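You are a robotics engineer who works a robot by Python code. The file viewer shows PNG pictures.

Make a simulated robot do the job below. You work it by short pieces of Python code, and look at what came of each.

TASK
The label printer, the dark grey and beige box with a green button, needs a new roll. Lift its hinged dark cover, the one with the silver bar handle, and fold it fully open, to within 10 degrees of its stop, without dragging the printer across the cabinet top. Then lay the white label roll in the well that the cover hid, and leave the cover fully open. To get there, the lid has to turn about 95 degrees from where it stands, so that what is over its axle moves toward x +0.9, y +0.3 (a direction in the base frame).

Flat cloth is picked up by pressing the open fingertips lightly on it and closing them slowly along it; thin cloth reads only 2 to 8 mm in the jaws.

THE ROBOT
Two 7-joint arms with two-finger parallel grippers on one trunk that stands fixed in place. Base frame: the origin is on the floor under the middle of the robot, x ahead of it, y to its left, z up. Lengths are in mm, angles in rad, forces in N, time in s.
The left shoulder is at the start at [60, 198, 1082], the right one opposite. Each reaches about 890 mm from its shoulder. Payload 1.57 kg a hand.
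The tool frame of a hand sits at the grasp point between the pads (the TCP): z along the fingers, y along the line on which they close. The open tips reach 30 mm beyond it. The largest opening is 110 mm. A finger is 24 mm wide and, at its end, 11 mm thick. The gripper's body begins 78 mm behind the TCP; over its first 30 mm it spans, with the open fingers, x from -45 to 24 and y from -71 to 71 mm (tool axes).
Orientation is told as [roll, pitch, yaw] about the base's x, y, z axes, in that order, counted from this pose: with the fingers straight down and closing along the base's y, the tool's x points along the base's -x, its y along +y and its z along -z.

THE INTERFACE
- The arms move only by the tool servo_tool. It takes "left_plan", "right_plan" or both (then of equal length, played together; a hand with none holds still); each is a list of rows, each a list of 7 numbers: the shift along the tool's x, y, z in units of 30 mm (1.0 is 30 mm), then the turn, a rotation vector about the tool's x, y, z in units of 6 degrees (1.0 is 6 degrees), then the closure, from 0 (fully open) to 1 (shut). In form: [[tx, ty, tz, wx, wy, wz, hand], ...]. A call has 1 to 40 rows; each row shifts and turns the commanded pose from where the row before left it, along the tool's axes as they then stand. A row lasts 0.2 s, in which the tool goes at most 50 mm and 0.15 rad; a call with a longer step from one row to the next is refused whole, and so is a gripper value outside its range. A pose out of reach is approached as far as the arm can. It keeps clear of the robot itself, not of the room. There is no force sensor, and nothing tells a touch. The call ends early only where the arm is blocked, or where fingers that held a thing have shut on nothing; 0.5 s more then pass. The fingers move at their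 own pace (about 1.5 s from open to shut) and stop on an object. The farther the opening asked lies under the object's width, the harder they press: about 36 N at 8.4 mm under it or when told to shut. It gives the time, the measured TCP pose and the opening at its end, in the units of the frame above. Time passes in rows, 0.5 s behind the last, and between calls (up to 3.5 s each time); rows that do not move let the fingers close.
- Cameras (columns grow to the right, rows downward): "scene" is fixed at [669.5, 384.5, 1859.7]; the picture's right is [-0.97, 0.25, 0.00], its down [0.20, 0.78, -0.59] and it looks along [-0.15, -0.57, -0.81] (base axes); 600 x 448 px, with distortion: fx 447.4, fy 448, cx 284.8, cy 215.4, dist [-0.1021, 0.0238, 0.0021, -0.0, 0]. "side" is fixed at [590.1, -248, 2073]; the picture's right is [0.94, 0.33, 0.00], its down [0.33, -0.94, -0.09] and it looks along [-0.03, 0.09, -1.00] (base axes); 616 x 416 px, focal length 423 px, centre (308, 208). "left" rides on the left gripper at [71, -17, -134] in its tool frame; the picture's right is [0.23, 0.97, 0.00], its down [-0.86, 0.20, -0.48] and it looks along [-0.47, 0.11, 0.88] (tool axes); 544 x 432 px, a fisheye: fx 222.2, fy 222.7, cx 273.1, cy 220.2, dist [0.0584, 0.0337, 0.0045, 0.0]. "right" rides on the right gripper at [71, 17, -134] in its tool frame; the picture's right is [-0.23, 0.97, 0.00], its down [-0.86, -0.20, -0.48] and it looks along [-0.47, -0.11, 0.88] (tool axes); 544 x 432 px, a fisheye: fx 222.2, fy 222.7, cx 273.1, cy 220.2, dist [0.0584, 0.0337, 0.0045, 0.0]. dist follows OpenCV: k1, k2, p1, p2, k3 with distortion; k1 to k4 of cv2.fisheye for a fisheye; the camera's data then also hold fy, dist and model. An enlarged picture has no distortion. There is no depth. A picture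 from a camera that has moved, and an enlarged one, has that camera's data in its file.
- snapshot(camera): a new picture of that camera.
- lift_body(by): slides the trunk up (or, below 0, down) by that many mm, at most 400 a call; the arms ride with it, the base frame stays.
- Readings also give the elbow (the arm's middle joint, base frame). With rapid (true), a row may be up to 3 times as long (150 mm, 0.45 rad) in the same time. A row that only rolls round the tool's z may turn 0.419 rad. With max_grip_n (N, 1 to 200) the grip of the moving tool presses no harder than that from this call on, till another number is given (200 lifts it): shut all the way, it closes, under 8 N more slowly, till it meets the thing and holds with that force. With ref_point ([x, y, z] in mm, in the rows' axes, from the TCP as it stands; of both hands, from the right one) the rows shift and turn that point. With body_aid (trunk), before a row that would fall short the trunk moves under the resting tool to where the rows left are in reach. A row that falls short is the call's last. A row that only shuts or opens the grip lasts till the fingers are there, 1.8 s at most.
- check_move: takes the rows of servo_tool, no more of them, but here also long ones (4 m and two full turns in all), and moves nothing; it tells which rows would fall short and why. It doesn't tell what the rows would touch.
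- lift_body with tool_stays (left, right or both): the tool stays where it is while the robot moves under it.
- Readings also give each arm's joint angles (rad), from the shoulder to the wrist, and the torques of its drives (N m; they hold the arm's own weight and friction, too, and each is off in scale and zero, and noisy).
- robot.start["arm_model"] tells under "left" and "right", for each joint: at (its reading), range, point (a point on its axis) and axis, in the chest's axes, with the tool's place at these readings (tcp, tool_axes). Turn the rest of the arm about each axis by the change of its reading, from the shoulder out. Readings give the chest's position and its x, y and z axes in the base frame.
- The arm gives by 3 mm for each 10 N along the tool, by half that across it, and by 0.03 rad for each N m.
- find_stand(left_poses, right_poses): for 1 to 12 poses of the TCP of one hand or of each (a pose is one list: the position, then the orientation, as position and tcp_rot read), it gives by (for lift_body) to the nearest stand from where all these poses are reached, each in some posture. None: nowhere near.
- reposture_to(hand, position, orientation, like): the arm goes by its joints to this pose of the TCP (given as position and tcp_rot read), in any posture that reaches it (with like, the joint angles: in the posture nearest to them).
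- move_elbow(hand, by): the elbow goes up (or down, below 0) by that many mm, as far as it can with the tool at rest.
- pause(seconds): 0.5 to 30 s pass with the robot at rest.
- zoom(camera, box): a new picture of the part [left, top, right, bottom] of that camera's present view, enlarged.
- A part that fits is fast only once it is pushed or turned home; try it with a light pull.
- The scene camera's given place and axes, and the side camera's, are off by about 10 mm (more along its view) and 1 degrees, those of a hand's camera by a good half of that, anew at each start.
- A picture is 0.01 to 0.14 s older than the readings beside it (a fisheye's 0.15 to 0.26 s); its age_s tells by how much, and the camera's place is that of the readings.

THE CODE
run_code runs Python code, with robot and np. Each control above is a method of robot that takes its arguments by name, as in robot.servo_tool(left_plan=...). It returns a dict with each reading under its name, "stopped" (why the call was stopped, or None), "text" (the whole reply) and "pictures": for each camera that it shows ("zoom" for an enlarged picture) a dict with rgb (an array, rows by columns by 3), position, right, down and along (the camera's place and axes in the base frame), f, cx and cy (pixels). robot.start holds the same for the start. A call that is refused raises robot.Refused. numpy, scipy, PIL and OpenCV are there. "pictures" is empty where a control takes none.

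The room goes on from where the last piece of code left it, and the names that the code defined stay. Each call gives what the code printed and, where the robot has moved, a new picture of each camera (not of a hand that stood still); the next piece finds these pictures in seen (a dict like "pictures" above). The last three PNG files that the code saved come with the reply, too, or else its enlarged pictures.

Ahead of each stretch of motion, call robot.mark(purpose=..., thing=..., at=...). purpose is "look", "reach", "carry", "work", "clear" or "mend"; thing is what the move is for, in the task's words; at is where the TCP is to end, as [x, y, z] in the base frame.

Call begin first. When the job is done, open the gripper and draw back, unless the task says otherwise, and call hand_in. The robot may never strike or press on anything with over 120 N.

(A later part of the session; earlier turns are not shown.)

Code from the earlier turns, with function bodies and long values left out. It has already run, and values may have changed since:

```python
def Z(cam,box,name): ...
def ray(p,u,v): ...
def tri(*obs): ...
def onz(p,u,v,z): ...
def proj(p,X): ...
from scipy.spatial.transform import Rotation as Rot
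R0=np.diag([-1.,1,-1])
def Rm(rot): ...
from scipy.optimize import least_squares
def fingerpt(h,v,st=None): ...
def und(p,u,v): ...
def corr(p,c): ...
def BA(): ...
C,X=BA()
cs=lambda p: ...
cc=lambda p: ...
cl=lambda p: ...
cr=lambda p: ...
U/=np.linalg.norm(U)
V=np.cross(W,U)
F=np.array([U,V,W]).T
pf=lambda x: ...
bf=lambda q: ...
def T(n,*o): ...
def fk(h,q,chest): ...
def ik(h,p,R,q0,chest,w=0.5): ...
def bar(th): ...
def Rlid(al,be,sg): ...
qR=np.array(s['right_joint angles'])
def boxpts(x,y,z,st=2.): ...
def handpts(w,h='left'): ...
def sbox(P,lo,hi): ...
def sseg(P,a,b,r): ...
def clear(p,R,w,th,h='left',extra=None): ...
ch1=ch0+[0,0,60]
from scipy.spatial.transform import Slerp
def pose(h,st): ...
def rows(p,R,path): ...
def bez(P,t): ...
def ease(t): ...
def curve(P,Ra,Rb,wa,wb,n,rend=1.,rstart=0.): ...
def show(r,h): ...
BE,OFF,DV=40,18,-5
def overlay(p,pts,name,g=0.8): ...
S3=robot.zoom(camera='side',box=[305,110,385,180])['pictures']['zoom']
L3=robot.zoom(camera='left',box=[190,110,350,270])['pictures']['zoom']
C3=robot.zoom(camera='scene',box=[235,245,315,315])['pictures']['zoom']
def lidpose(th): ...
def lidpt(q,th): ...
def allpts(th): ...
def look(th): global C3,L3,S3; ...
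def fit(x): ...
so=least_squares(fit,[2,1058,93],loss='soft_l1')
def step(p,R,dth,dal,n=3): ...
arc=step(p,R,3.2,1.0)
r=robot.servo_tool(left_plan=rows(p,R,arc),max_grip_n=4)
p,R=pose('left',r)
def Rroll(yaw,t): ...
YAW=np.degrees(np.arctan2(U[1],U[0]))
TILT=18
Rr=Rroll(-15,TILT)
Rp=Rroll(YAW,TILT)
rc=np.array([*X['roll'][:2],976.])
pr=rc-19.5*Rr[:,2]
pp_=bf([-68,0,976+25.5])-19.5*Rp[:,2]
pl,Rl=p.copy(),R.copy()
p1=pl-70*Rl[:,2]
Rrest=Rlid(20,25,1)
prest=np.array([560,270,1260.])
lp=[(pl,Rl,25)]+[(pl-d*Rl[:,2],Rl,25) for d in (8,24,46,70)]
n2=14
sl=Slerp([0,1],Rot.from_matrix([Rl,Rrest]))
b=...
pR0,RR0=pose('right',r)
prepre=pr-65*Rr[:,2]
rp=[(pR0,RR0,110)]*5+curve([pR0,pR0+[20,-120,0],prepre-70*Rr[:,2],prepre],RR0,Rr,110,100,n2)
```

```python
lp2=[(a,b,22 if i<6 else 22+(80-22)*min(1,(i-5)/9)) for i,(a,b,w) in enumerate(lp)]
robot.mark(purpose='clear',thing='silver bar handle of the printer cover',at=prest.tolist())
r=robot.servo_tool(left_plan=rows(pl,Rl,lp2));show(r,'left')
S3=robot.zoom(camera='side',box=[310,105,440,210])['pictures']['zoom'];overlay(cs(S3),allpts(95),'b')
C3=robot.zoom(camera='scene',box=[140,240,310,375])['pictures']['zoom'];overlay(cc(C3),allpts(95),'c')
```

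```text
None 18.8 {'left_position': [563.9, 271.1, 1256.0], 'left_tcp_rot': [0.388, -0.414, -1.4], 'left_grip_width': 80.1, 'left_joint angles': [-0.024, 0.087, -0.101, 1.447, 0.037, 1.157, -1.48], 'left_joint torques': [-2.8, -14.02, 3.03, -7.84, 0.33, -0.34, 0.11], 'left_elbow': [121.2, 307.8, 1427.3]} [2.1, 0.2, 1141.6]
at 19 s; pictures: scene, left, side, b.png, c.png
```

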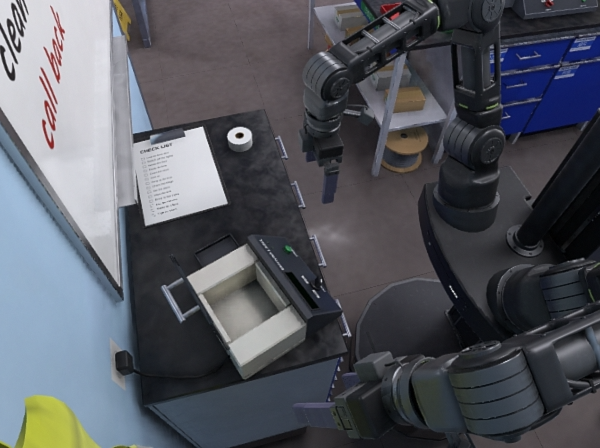

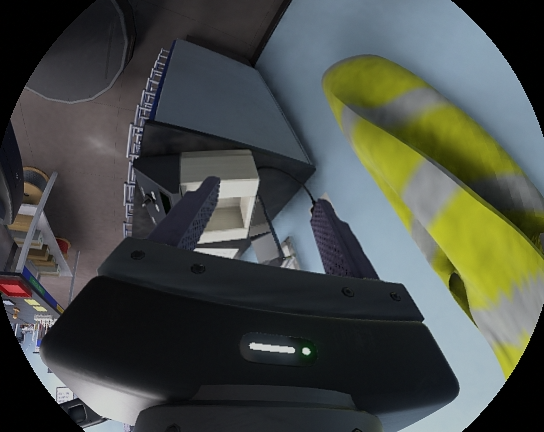

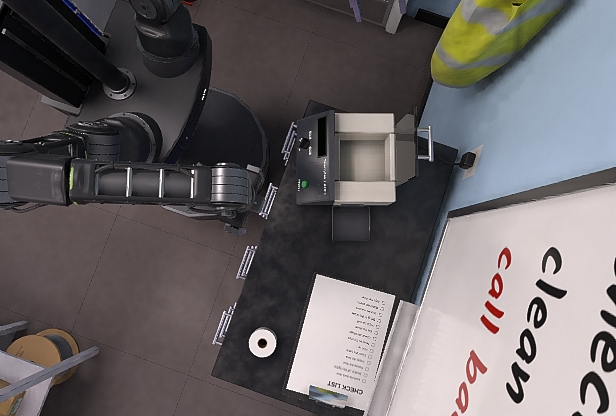

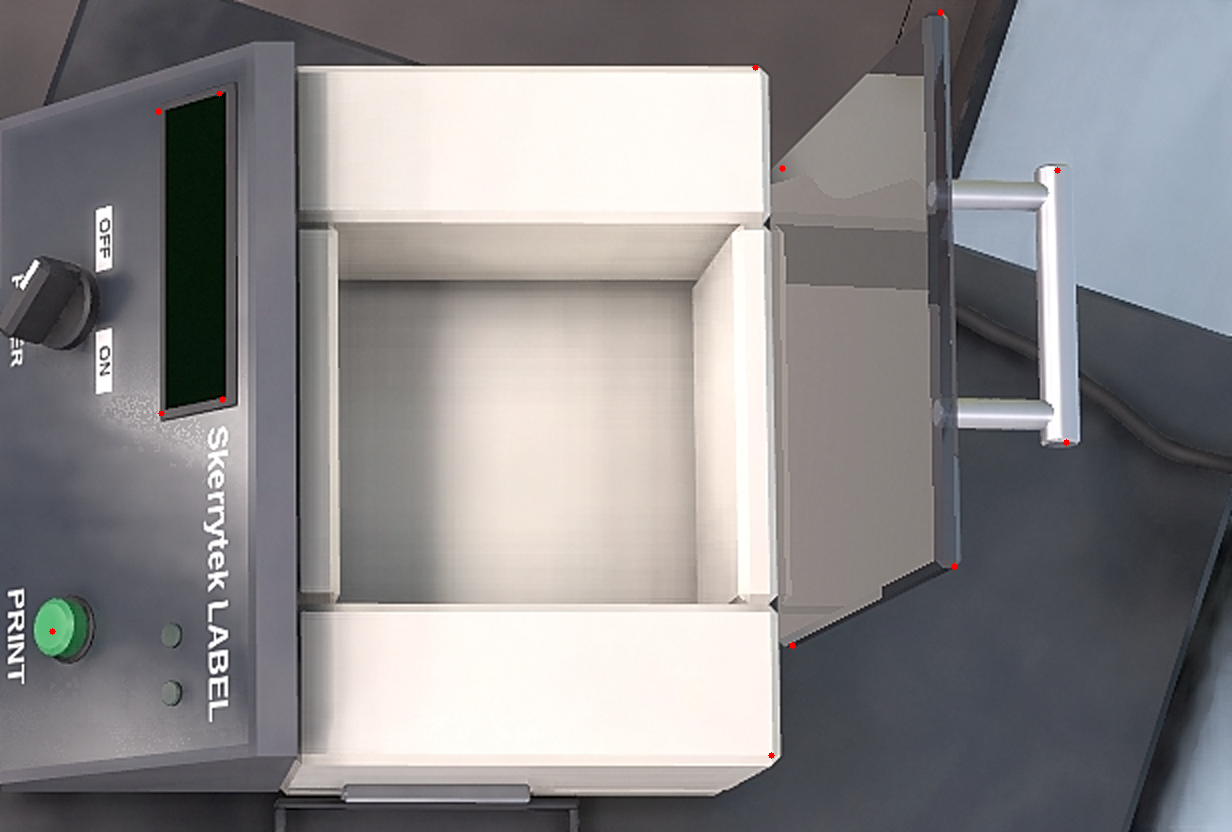

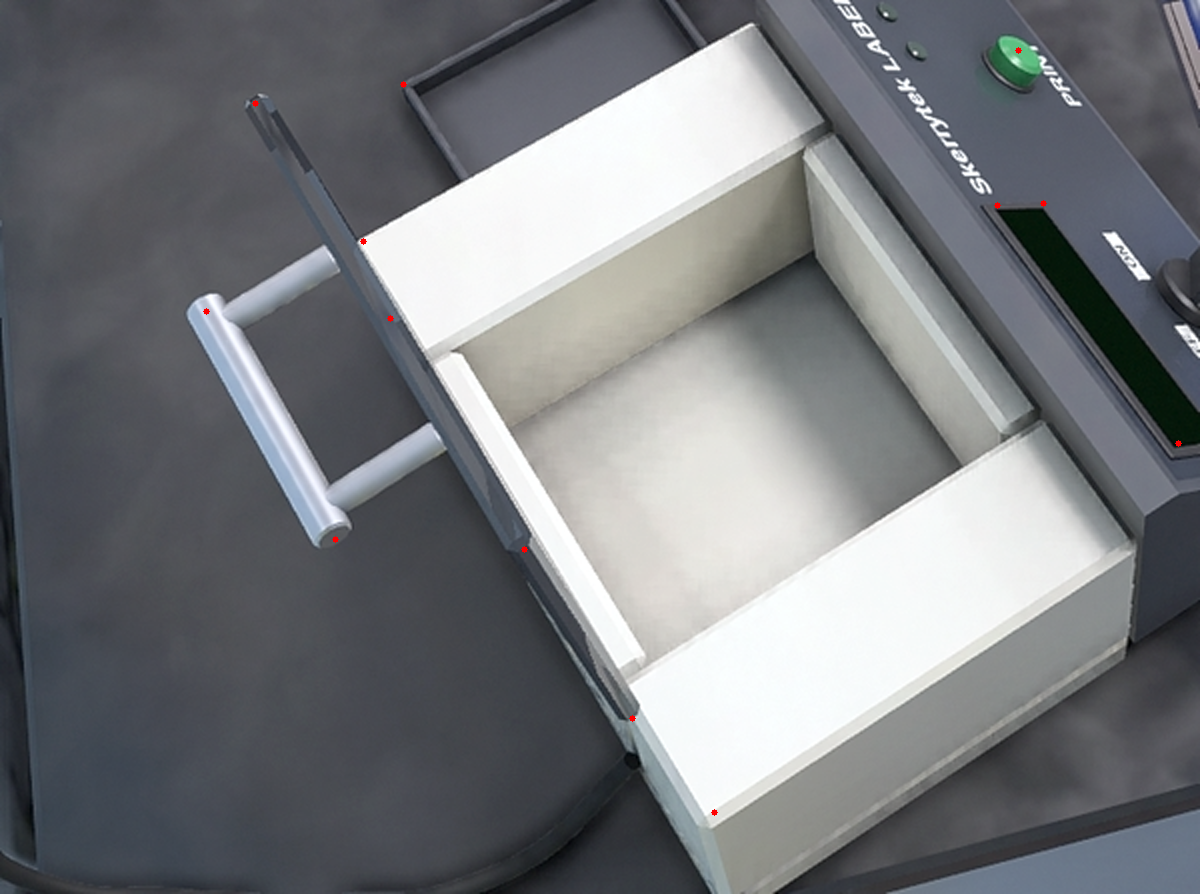

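```python
T('floor FR',(cs(S3),287/2,603/2),(cc(C3),815/2,252/2)) if False else None
for z in (978,982,986): print(z,pf(onz(cc(C3),815/2,252/2,z)),pf(onz(cs(S3),697/2,280/2,z)))
T('green',(cs(S3),56/2,629/2),(cc(C3),1015/2,52/2))
T('d3',(cs(S3),228/2,397/2),(cc(C3),993/2,209/2))
pR0,RR0=pose('right',r)
rp=curve([pR0,pR0+[20,-120,0],prepre-70*Rr[:,2],prepre],RR0,Rr,110,100,13)
robot.mark(purpose='reach',thing='white label roll',at=pr.tolist())
r=robot.servo_tool(right_plan=rows(pR0,RR0,rp));show(r,'right')
p,R=pose('right',r);print(p-prepre,np.degrees(Rot.from_matrix(R.T@Rr).as_rotvec()))
ring=lambda c,rad:[np.array(c)+rad*np.array([np.cos(a),np.sin(a),0]) for a in np.linspace(0,2*np.pi,16,endpoint=False)]
w=r['right_grip_width'];tips=[p+R@np.array([sx*11,sy*w/2,30]) for sx in (1,-1) for sy in (1,-1)]
rpts=ring(X['roll'],34)+ring(X['roll']-[0,0,30],34)+[X['roll']]+tips
R3=robot.zoom(camera='right',box=[170,110,370,290])['pictures']['zoom'];overlay(cr(R3),rpts,'a')
C4=robot.zoom(camera='scene',box=[200,85,290,165])['pictures']['zoom'];overlay(cc(C4),rpts,'c')
S4=robot.zoom(camera='side',box=[210,305,300,385])['pictures']['zoom'];overlay(cs(S4),rpts,'b')
```

```text
978 [-132.91  -59.92  978.  ] [ -5.87  60.63 978.  ]
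982 [-132.    -58.05  982.  ] [ -6.61  59.6  982.  ]
986 [-131.09  -56.19  986.  ] [ -7.35  58.56 986.  ]
green [-218.06  -63.44 1026.37] [ 530.27 -100.48 1026.37] [0.3 0.3]
d3 [-165.64    1.04 1069.58] [ 558.56  -22.34 1069.58] [0.1 0.1]
None 22.3 {'right_position': [533.6, -500.1, 1056.7], 'right_tcp_rot': [-0.001, -0.313, -0.259], 'right_grip_width': 101.0, 'right_joint angles': [0.3, 0.288, -0.232, 1.548, -0.19, 0.838, -0.209], 'right_joint torques': [-4.15, -10.8, 2.87, -5.1, 0.14, -0.15, 0.01], 'right_elbow': [174.0, -338.9, 1394.5]} [1.8, -1.1, 1140.1]
[-1.38  0.07  0.34] [-0.01 -0.07  0.15]
at 22 s; pictures: scene, right, side, a.png, c.png, b.png
```

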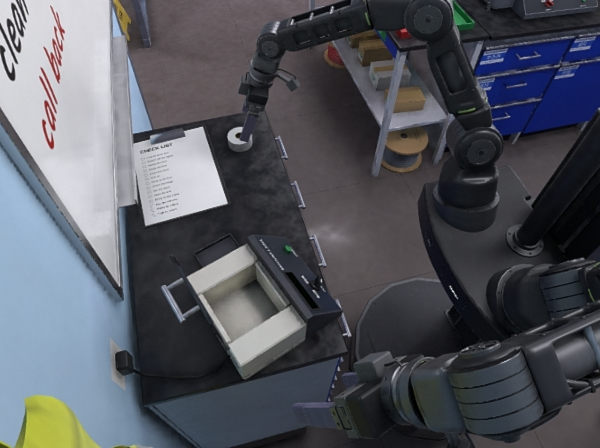

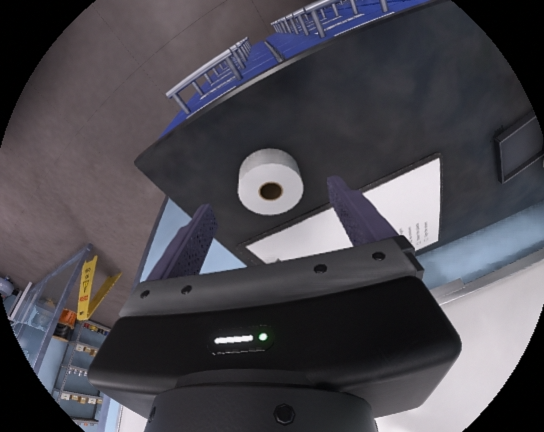

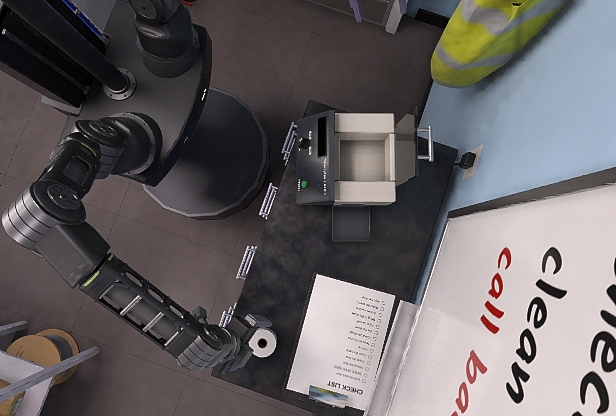

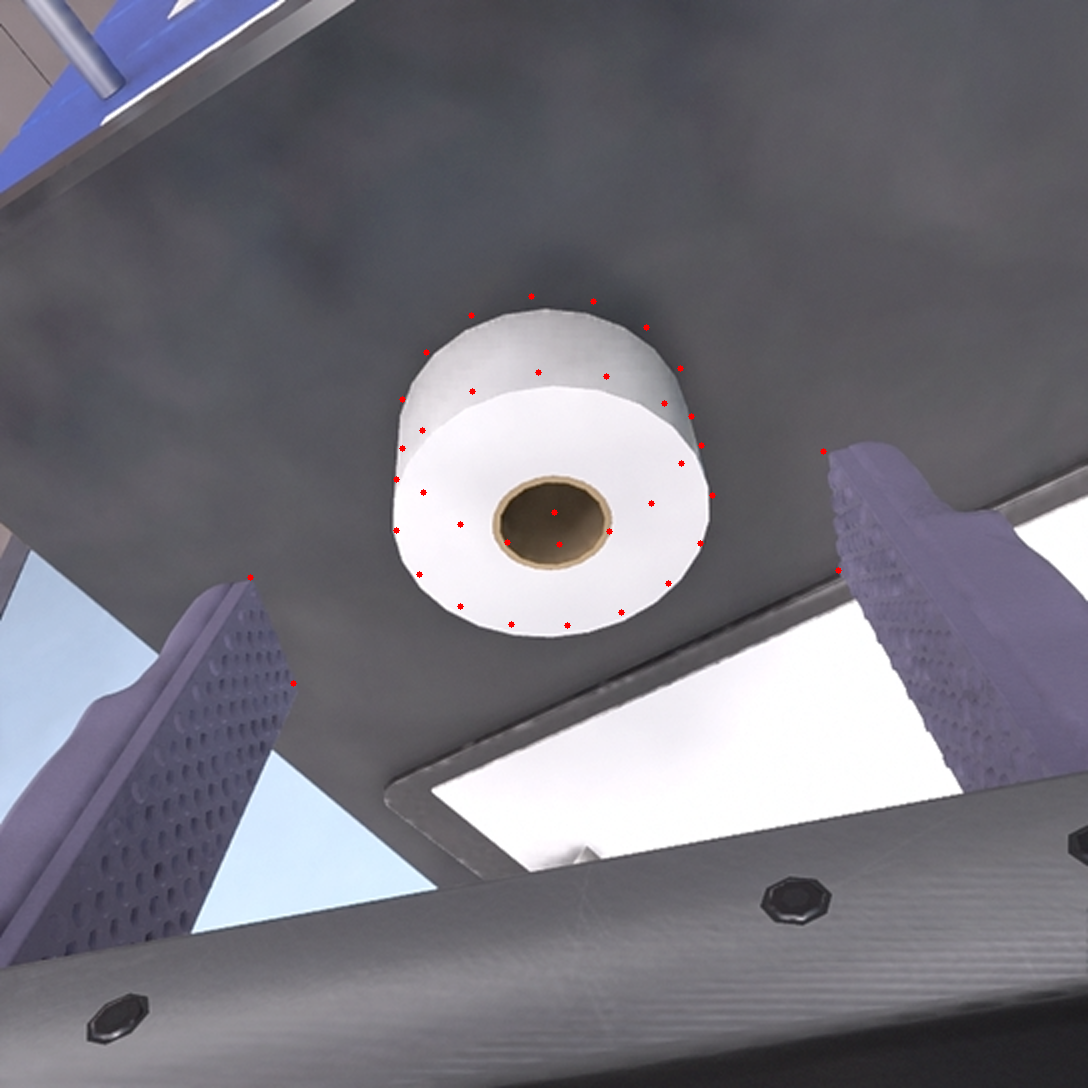

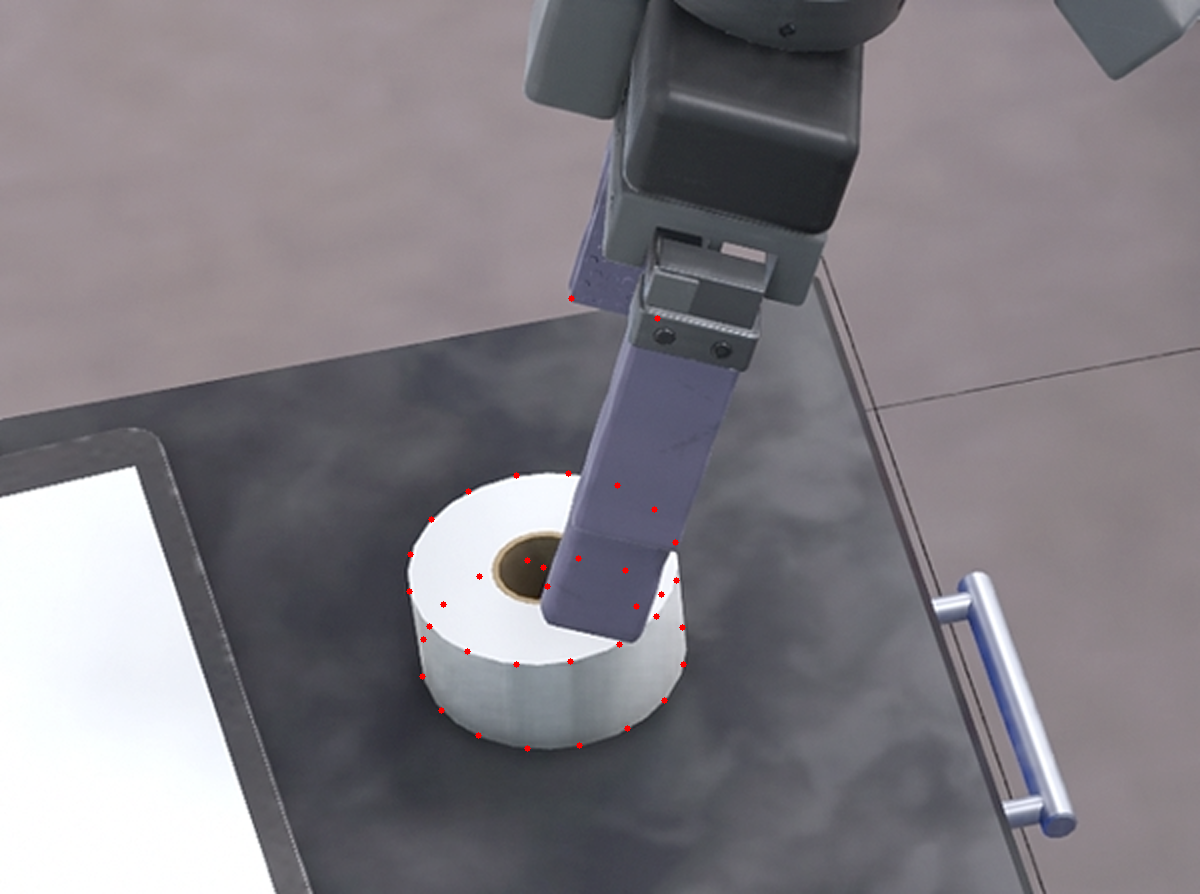

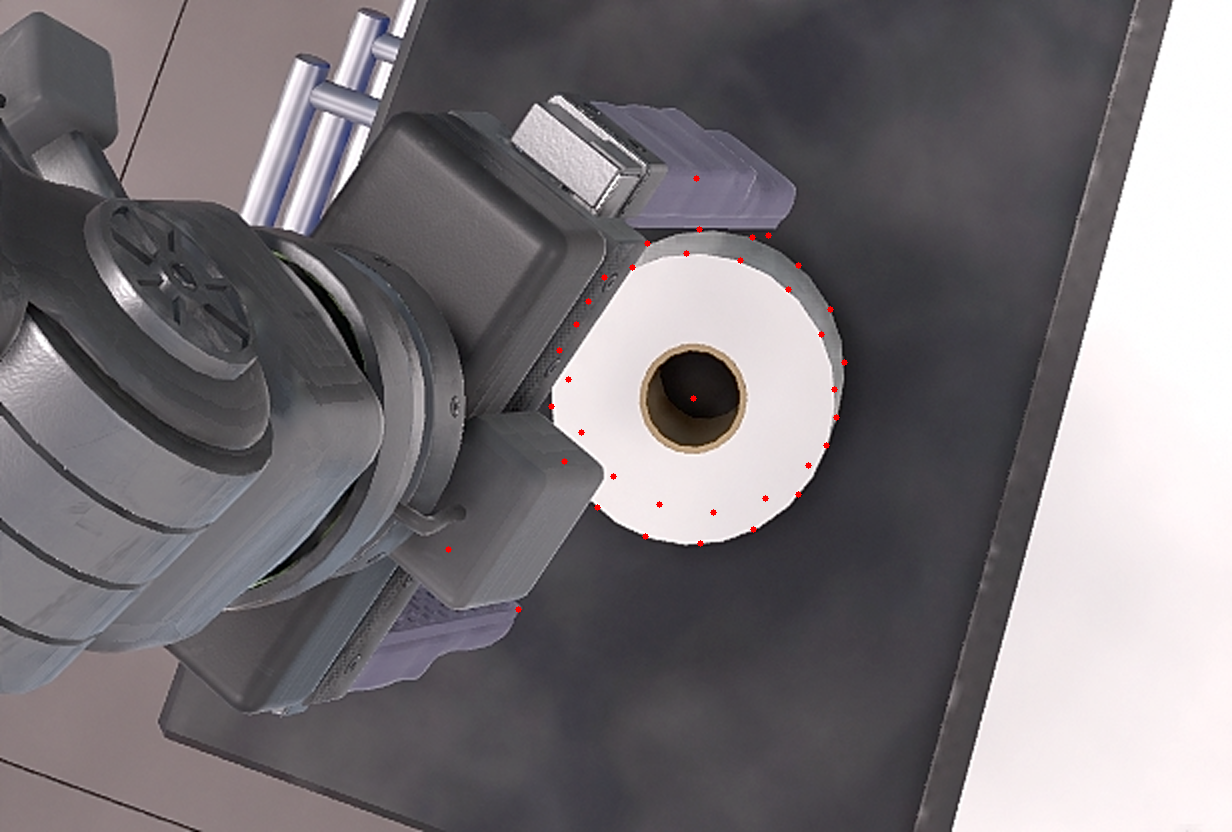

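```python
prg=pr+[1.5,-0.4,1.5]
gp=[(prepre+(prg-prepre)*t,Rr,w) for t,w in ((.2,100),(.47,96),(.73,90),(.92,86),(1,82))]+[(prg,Rr,40)]
r=robot.servo_tool(right_plan=rows(prepre,Rr,gp),max_grip_n=20);show(r,'right')
pgm,Rgm=pose('right',r)
assert 62<r['right_grip_width']<71
pplace=bf([-67,0.3,976+1.5+22.5+0.8])-19.5*Rp[:,2];pab=pplace+[0,0,92]
cp=curve([prg,prg+[-5,5,150],np.array([590,-250,1170.]),pab+[0,-10,70],pab],Rr,Rp,40,40,20,0.92,0.08)
cyl=np.array([x-prg for z in (958.5,988.4) for x in ring([*X['roll'][:2],z],34)])@Rr
print([min(clear(a,b,68,95,'right',cyl).values()) for a,b,w in cp])
rw=rows(prg,Rr,cp);print(np.linalg.norm(np.array(rw)[:,:3],axis=1).max()*30)
ck=robot.check_move(right_plan=rw)['text'];print(ck)
assert 'every row' in ck and min(min(clear(a,b,68,95,'right',cyl).values()) for a,b,w in cp)>15
robot.mark(purpose='carry',thing='white label roll',at=pplace.tolist())
r=robot.servo_tool(right_plan=rw);show(r,'right')
p,R=pose('right',r);print(F.T@(p-pab),np.degrees(Rot.from_matrix(R.T@Rp).as_rotvec()))
w=r['right_grip_width'];tips=[p+R@np.array([sx*11,sy*w/2,30]) for sx in (1,-1) for sy in (1,-1)]
wp=[bf([u,v,z]) for u in (-130.5,-7) for v in (-59.3,59.7) for z in (981,1052)]+tips
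R3=robot.zoom(camera='right',box=[160,70,390,300])['pictures']['zoom'];overlay(cr(R3),wp,'a')
C4=robot.zoom(camera='scene',box=[180,240,310,355])['pictures']['zoom'];overlay(cc(C4),wp,'c')
S4=robot.zoom(camera='side',box=[310,105,440,210])['pictures']['zoom'];overlay(cs(S4),wp,'b')
```

```text
None 25.0 {'right_position': [554.5, -506.5, 996.2], 'right_tcp_rot': [0.0, -0.318, -0.262], 'right_grip_width': 65.8, 'right_joint angles': [0.349, 0.426, -0.225, 1.522, -0.152, 0.719, -0.239], 'right_joint torques': [-4.45, -11.9, 2.55, -5.22, 0.16, -0.14, 0.02], 'right_elbow': [207.5, -345.7, 1371.1]} [1.9, -1.1, 1140.1]
[269.4, 266.4, 259.7, 249.1, 234.2, 215.3, 191.8, 159.3, 121.6, 85.4, 57.4, 45.1, 44.3, 41.2, 39.1, 40.1, 41.5, 39.2, 33.8, 28.0]
49.105281821013186
every row is in reach
None 30.2 {'right_position': [643.4, 8.3, 1111.1], 'right_tcp_rot': [-0.005, -0.316, 0.337], 'right_grip_width': 65.8, 'right_joint angles': [-0.401, 0.742, 0.066, 1.162, -0.442, 1.1, 0.232], 'right_joint torques': [-5.95, -13.62, 3.77, -5.05, -0.03, -0.35, 0.0], 'right_elbow': [276.9, -180.1, 1365.5]} [2.0, 1.4, 1141.5]
[-2.42  1.76 -0.25] [-0.26  0.11  0.09]
at 30 s; pictures: scene, right, side, a.png, c.png, b.png
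```

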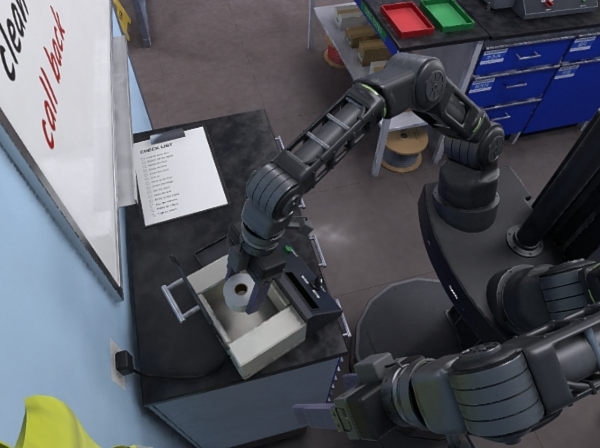

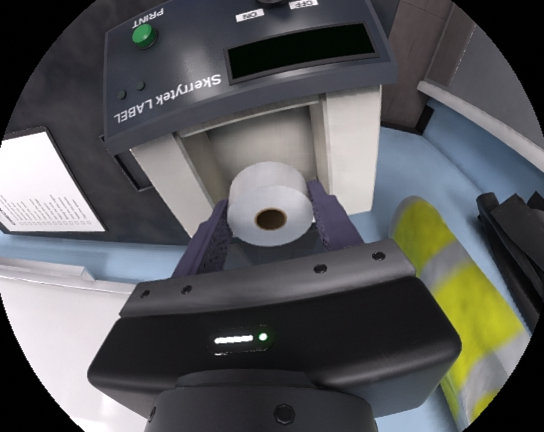

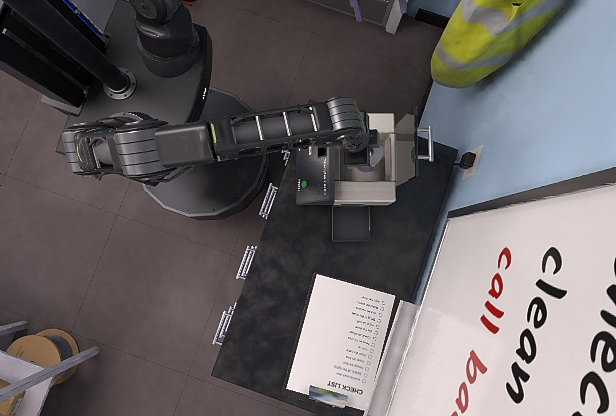

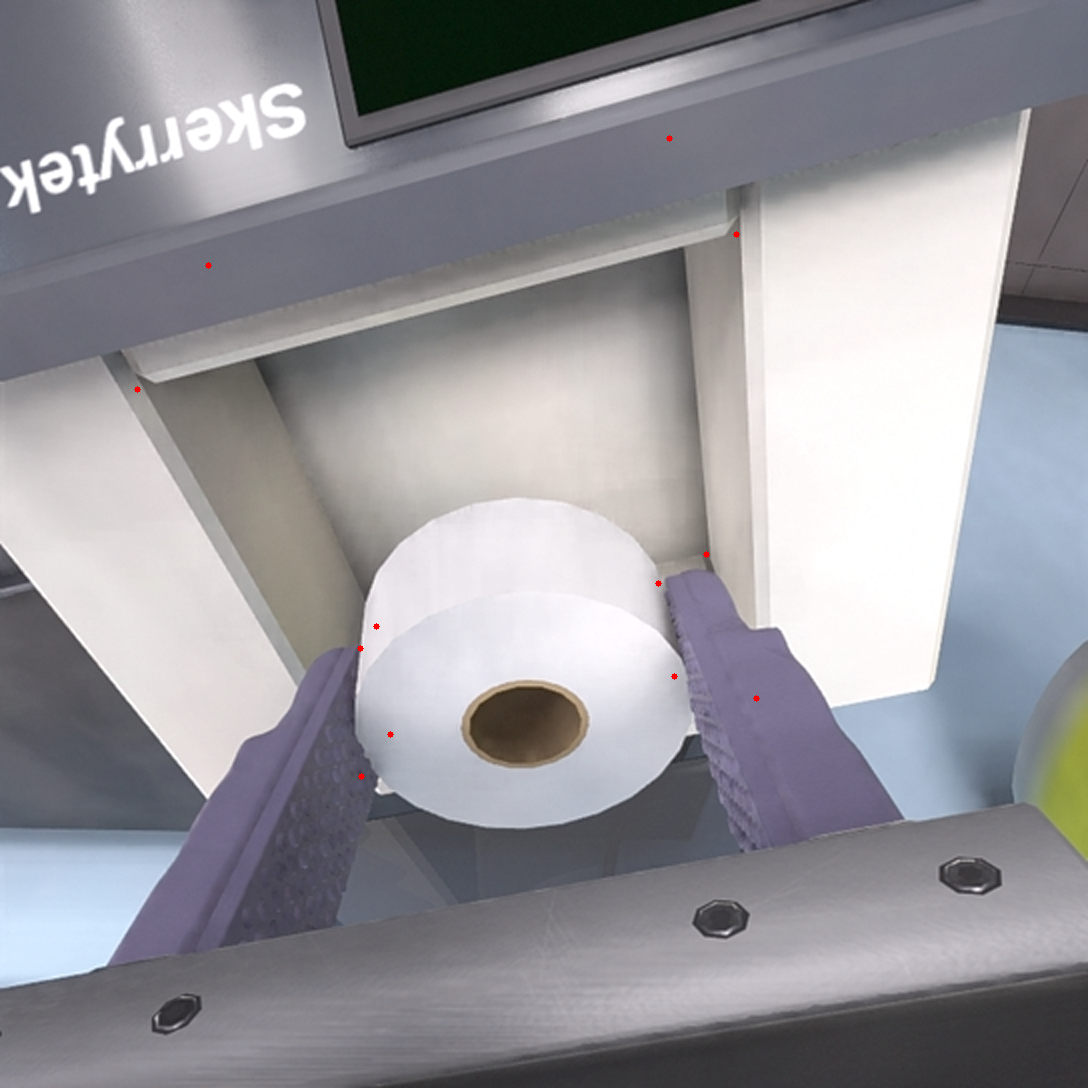

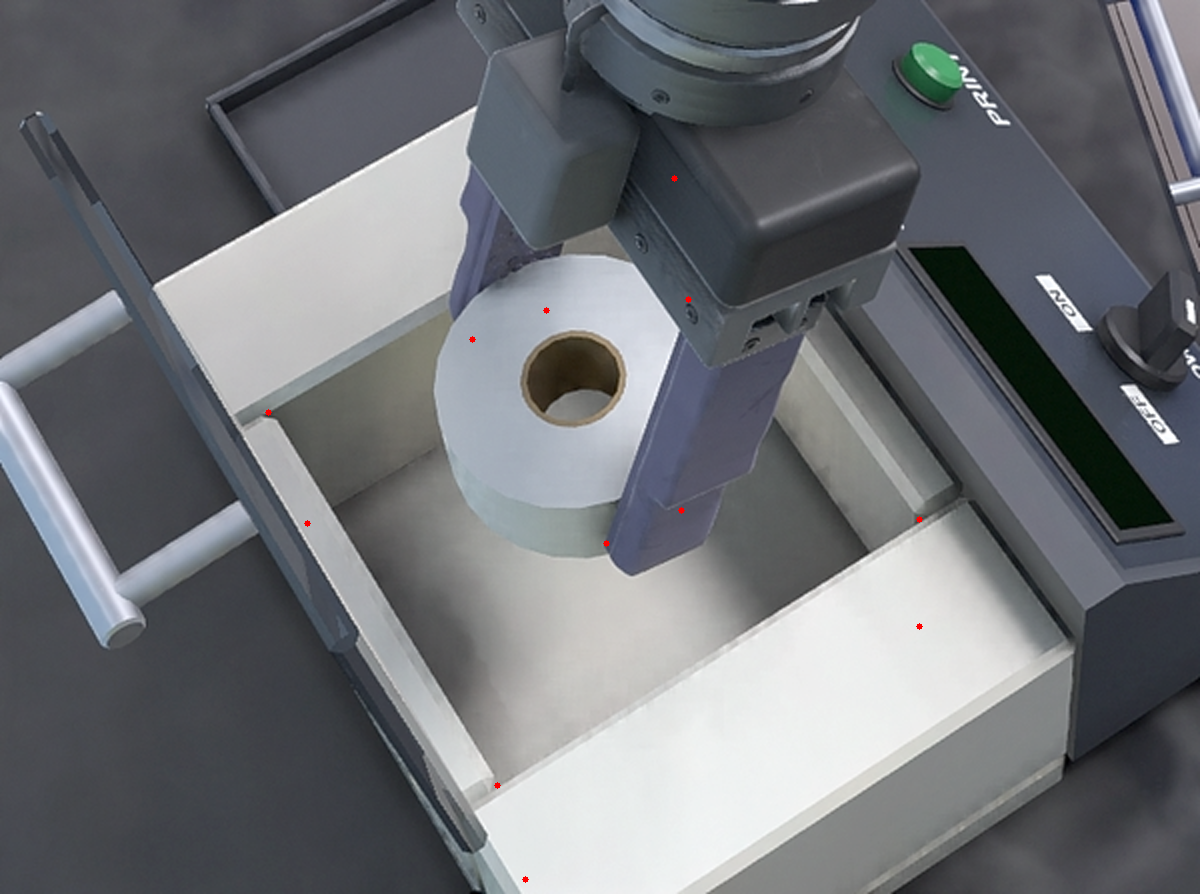

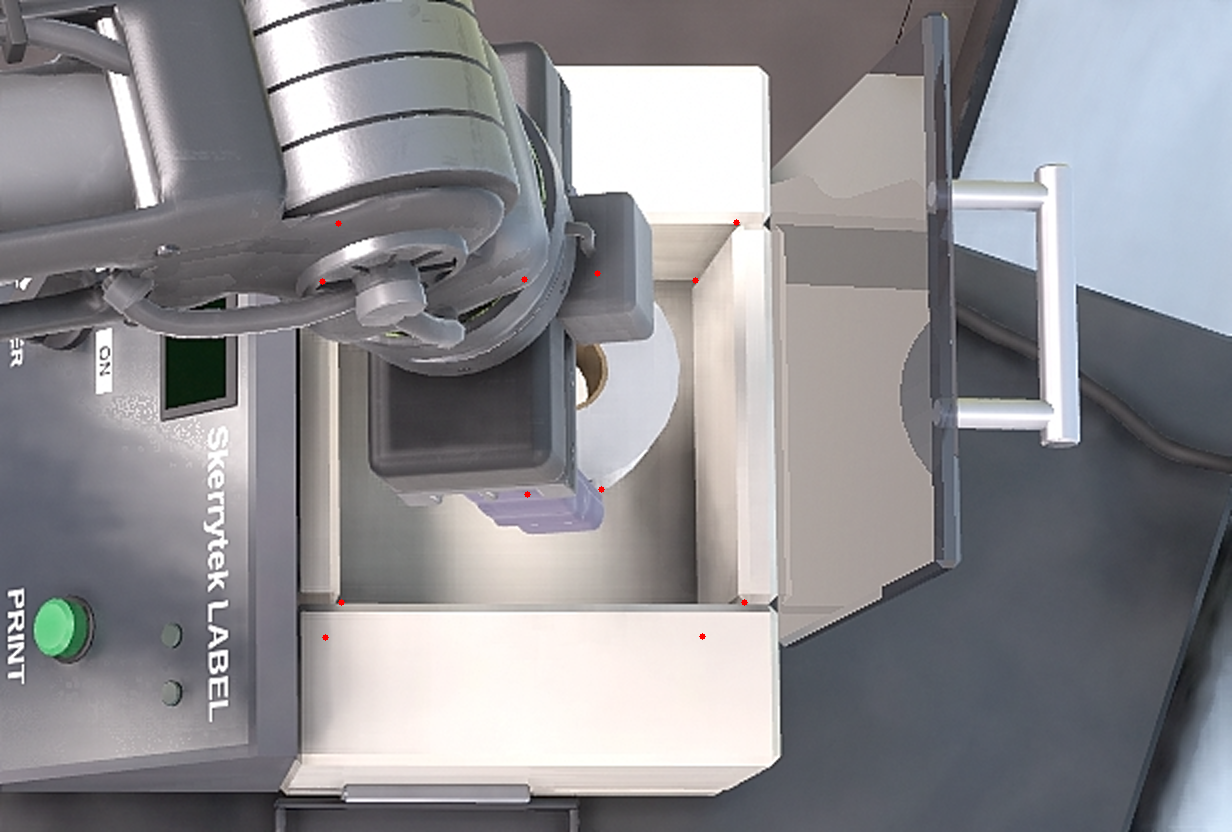

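```python
tgt=pplace+[0,0,-0.5]+0.4*V-1.0*U
dp=[(p+(tgt-p)*np.array([min(1,2*t),min(1,2*t),t]),Rp,40) for t in (.12,.3,.52,.72,.87,.96,1)]
r=robot.servo_tool(right_plan=rows(p,R,dp));show(r,'right')
p,R=pose('right',r);print(F.T@(p-tgt),pf(p),np.degrees(Rot.from_matrix(R.T@Rp).as_rotvec()))
R3=robot.zoom(camera='right',box=[160,70,390,300])['pictures']['zoom'];overlay(cr(R3),wp[:8],'a',1)
C4=robot.zoom(camera='scene',box=[200,255,290,340])['pictures']['zoom'];overlay(cc(C4),wp[:8],'c',1)
```

```text
None 32.0 {'right_position': [647.3, 6.2, 1019.3], 'right_tcp_rot': [0.008, -0.312, 0.334], 'right_grip_width': 65.8, 'right_joint angles': [-0.356, 0.815, 0.037, 1.299, -0.459, 0.883, 0.262], 'right_joint torques': [-6.59, -14.29, 4.12, -5.01, -0.03, -0.3, 0.04], 'right_elbow': [292.7, -178.5, 1346.7]} [2.1, 1.4, 1141.5]
[ 1.58 -1.91  0.45] [ -72.45   -1.21 1019.3 ] [ 0.44 -0.12 -0.07]
at 32 s; pictures: scene, right, side, a.png, c.png
```

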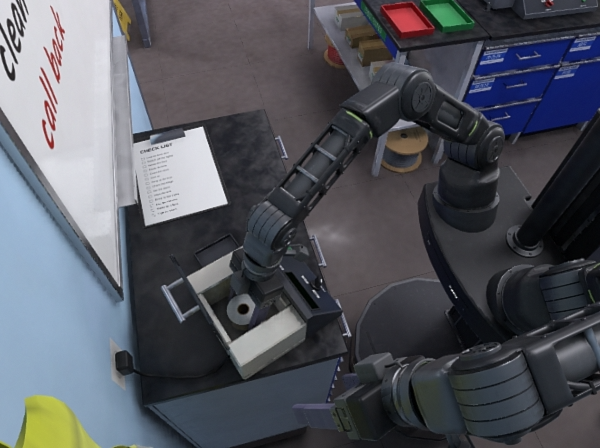

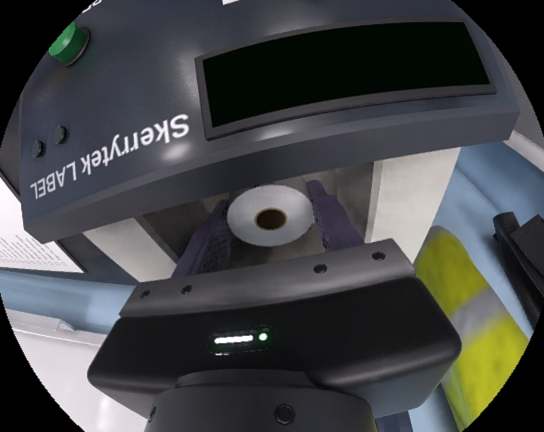

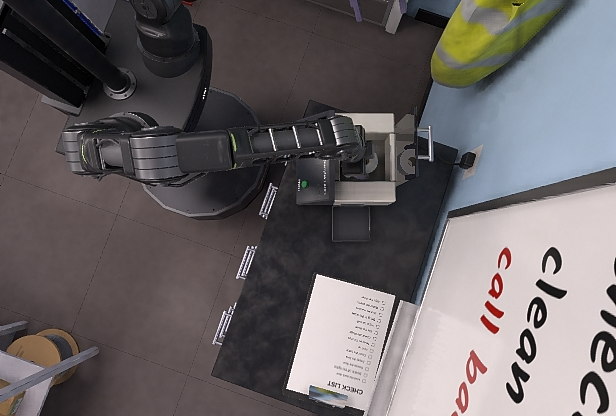

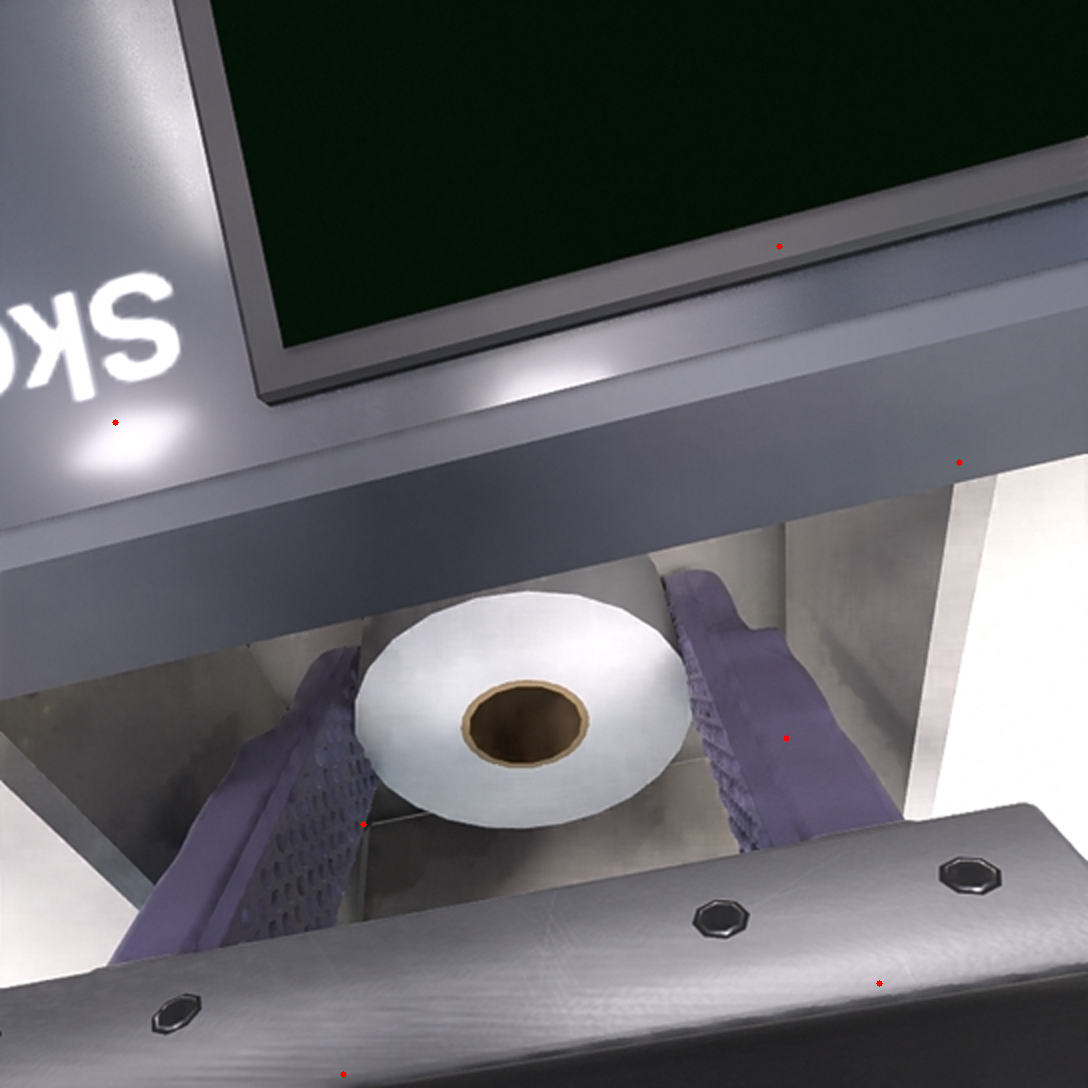

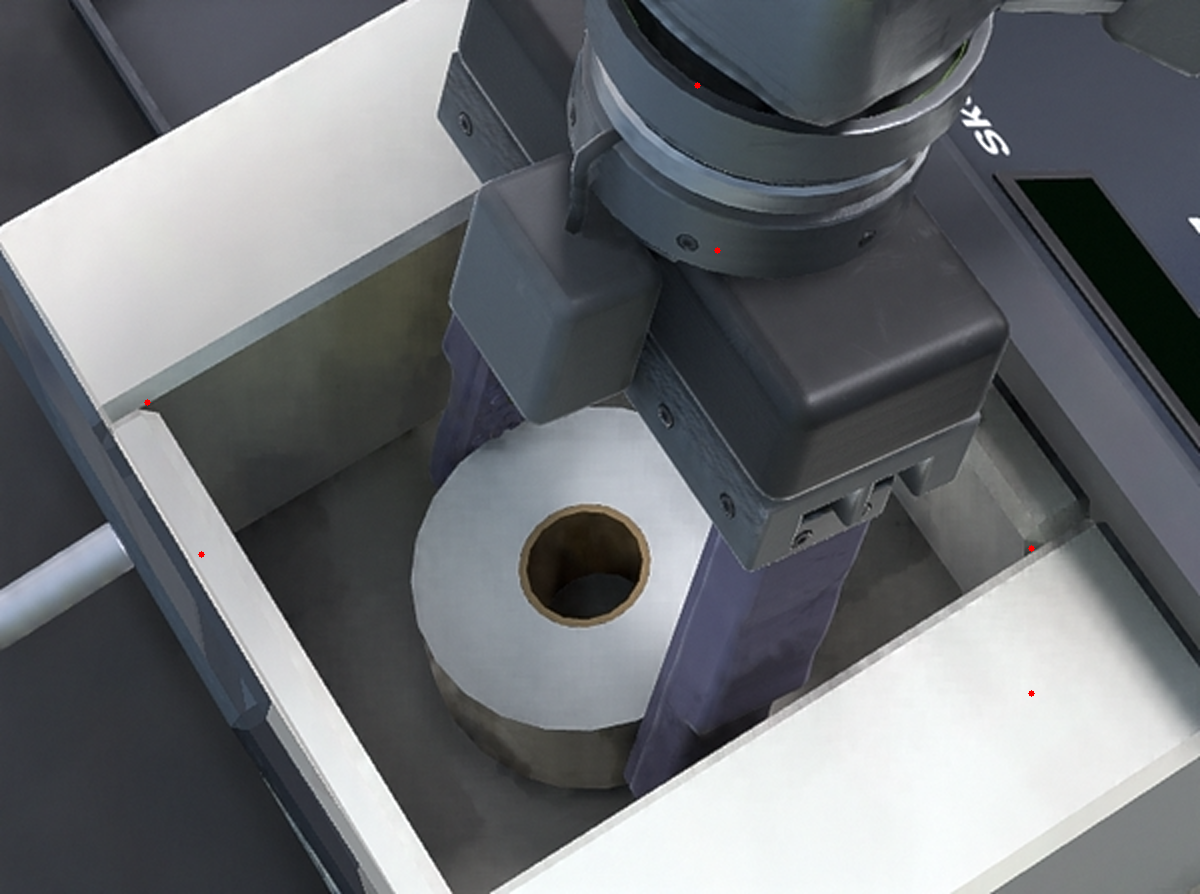

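```python
pend=np.array([505,-150,1185.]);Rend=Rroll(5,TILT)
up=[(p+[0,0,-0.5]+0.5*V,R,75),(p+[0,0,-0.5]+0.5*V,R,75),(p+[0,0,-0.5]+0.5*V,R,75)]+[(p+[0,0,d]+0.8*V,R,75) for d in (8,26,52,82)]
pa=up[-1][0];sl=Slerp([0,1],Rot.from_matrix([R,Rend]))
for i in range(1,10):
    t=i/9;t=t+0.6*t*t*(1-t)
    up.append((bez([pa,pa+[0,0,85],pend+[60,60,0],pend],t),sl(ease(i/9)).as_matrix(),75+35*min(1,(i-1)/6)))
print([min(clear(a,b,w,95,'right').values()) for a,b,w in up])
rw=rows(p,R,up);ck=robot.check_move(right_plan=rw)['text'];print(ck);assert 'every row' in ck
robot.mark(purpose='clear',thing='white label roll',at=pend.tolist())
r=robot.servo_tool(right_plan=rw);show(r,'right')
S3=robot.zoom(camera='side',box=[310,105,440,210])['pictures']['zoom'];overlay(cs(S3),allpts(95),'b',1)
C3=robot.zoom(camera='scene',box=[140,240,310,375])['pictures']['zoom'];overlay(cc(C3),allpts(95),'c',1)
```

```text
[4.2, 4.2, 4.2, 4.9, 5.0, 10.7, 17.5, 41.1, 62.0, 63.8, 67.2, 72.9, 75.8, 82.8, 94.0, 103.0]
every row is in reach
None 36.1 {'right_position': [504.1, -148.6, 1186.6], 'right_tcp_rot': [-0.004, -0.321, 0.087], 'right_grip_width': 110.0, 'right_joint angles': [-0.368, 0.072, -0.016, 1.785, -0.45, 1.117, 0.375], 'right_joint torques': [-2.75, -5.8, 3.55, -5.23, 0.02, -0.16, 0.0], 'right_elbow': [116.7, -281.5, 1436.6]} [0.7, 0.5, 1140.4]
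at 36 s; pictures: scene, right, side, b.png, c.png
```

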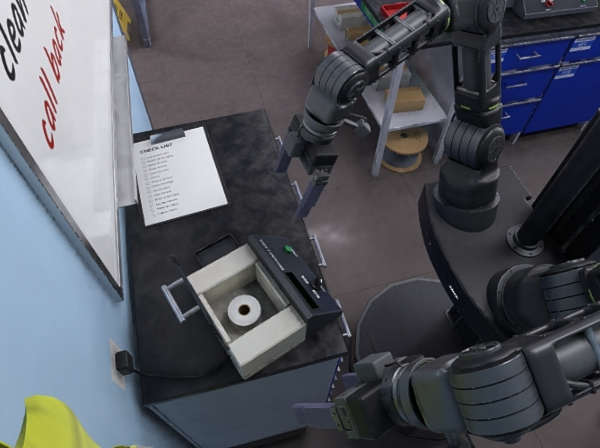

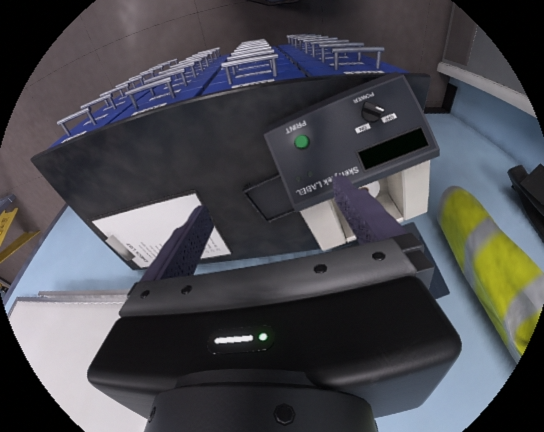

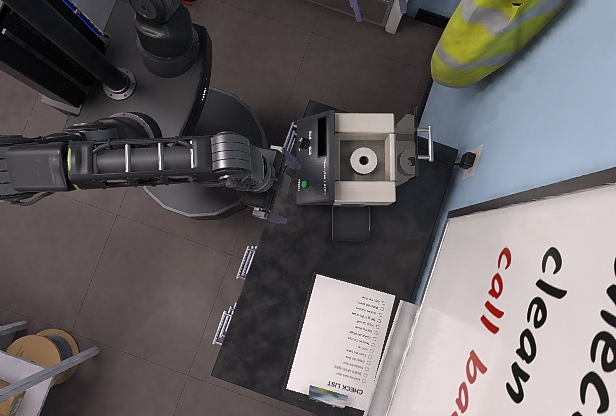

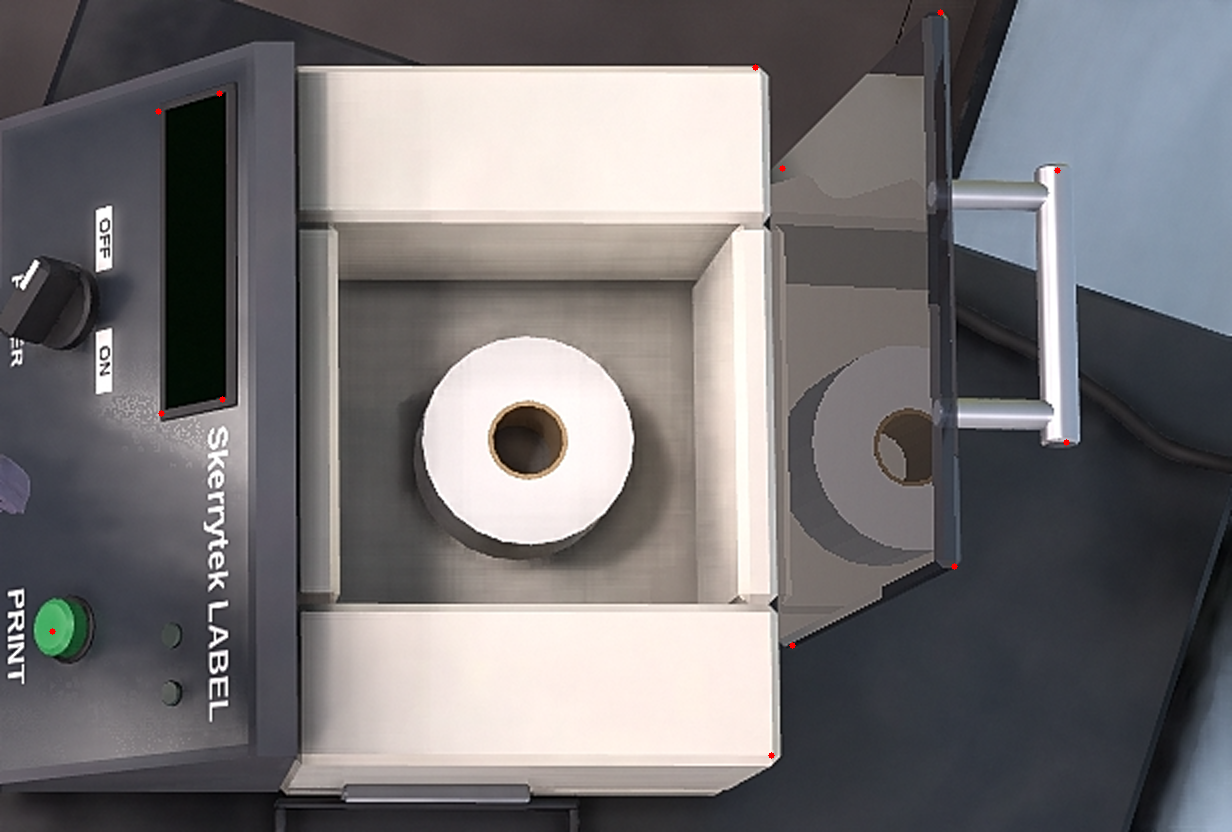

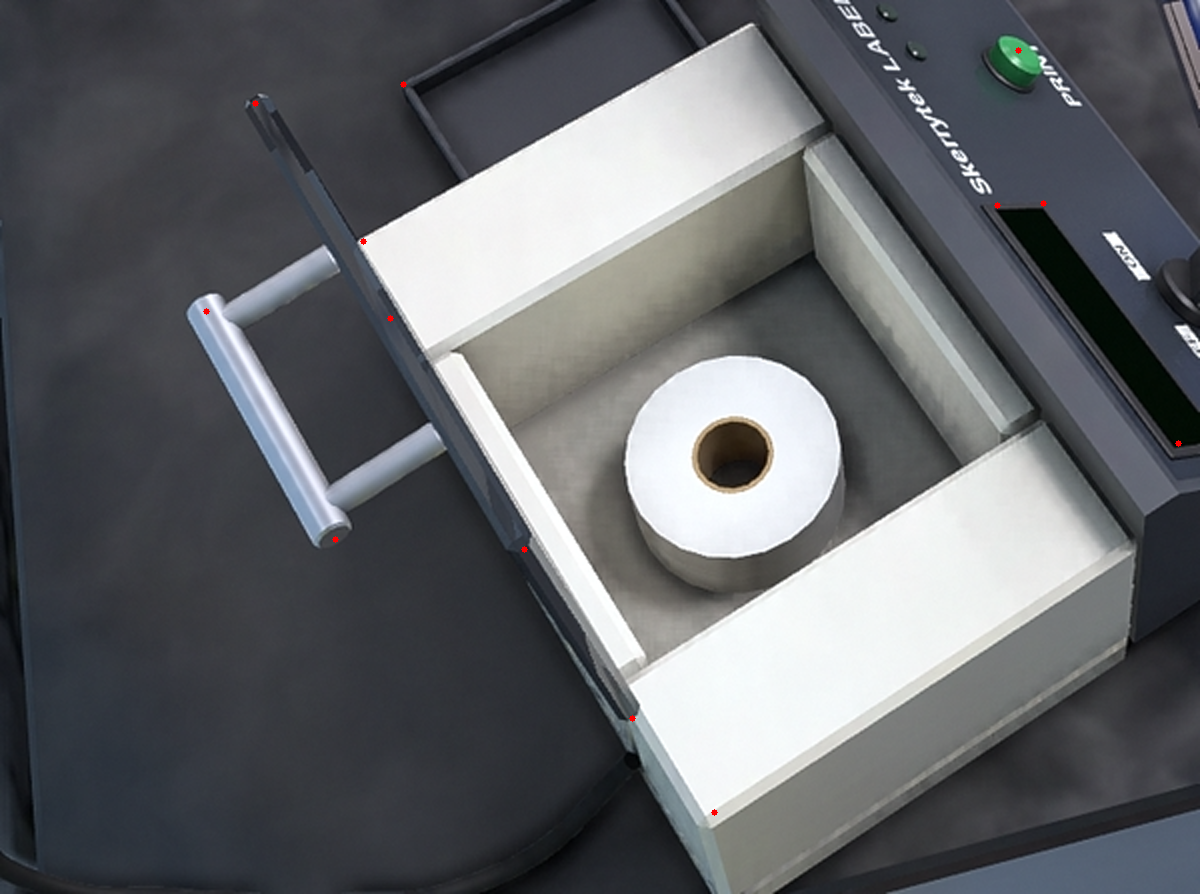

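Request:
hand_in()

```text
Handed in.
```

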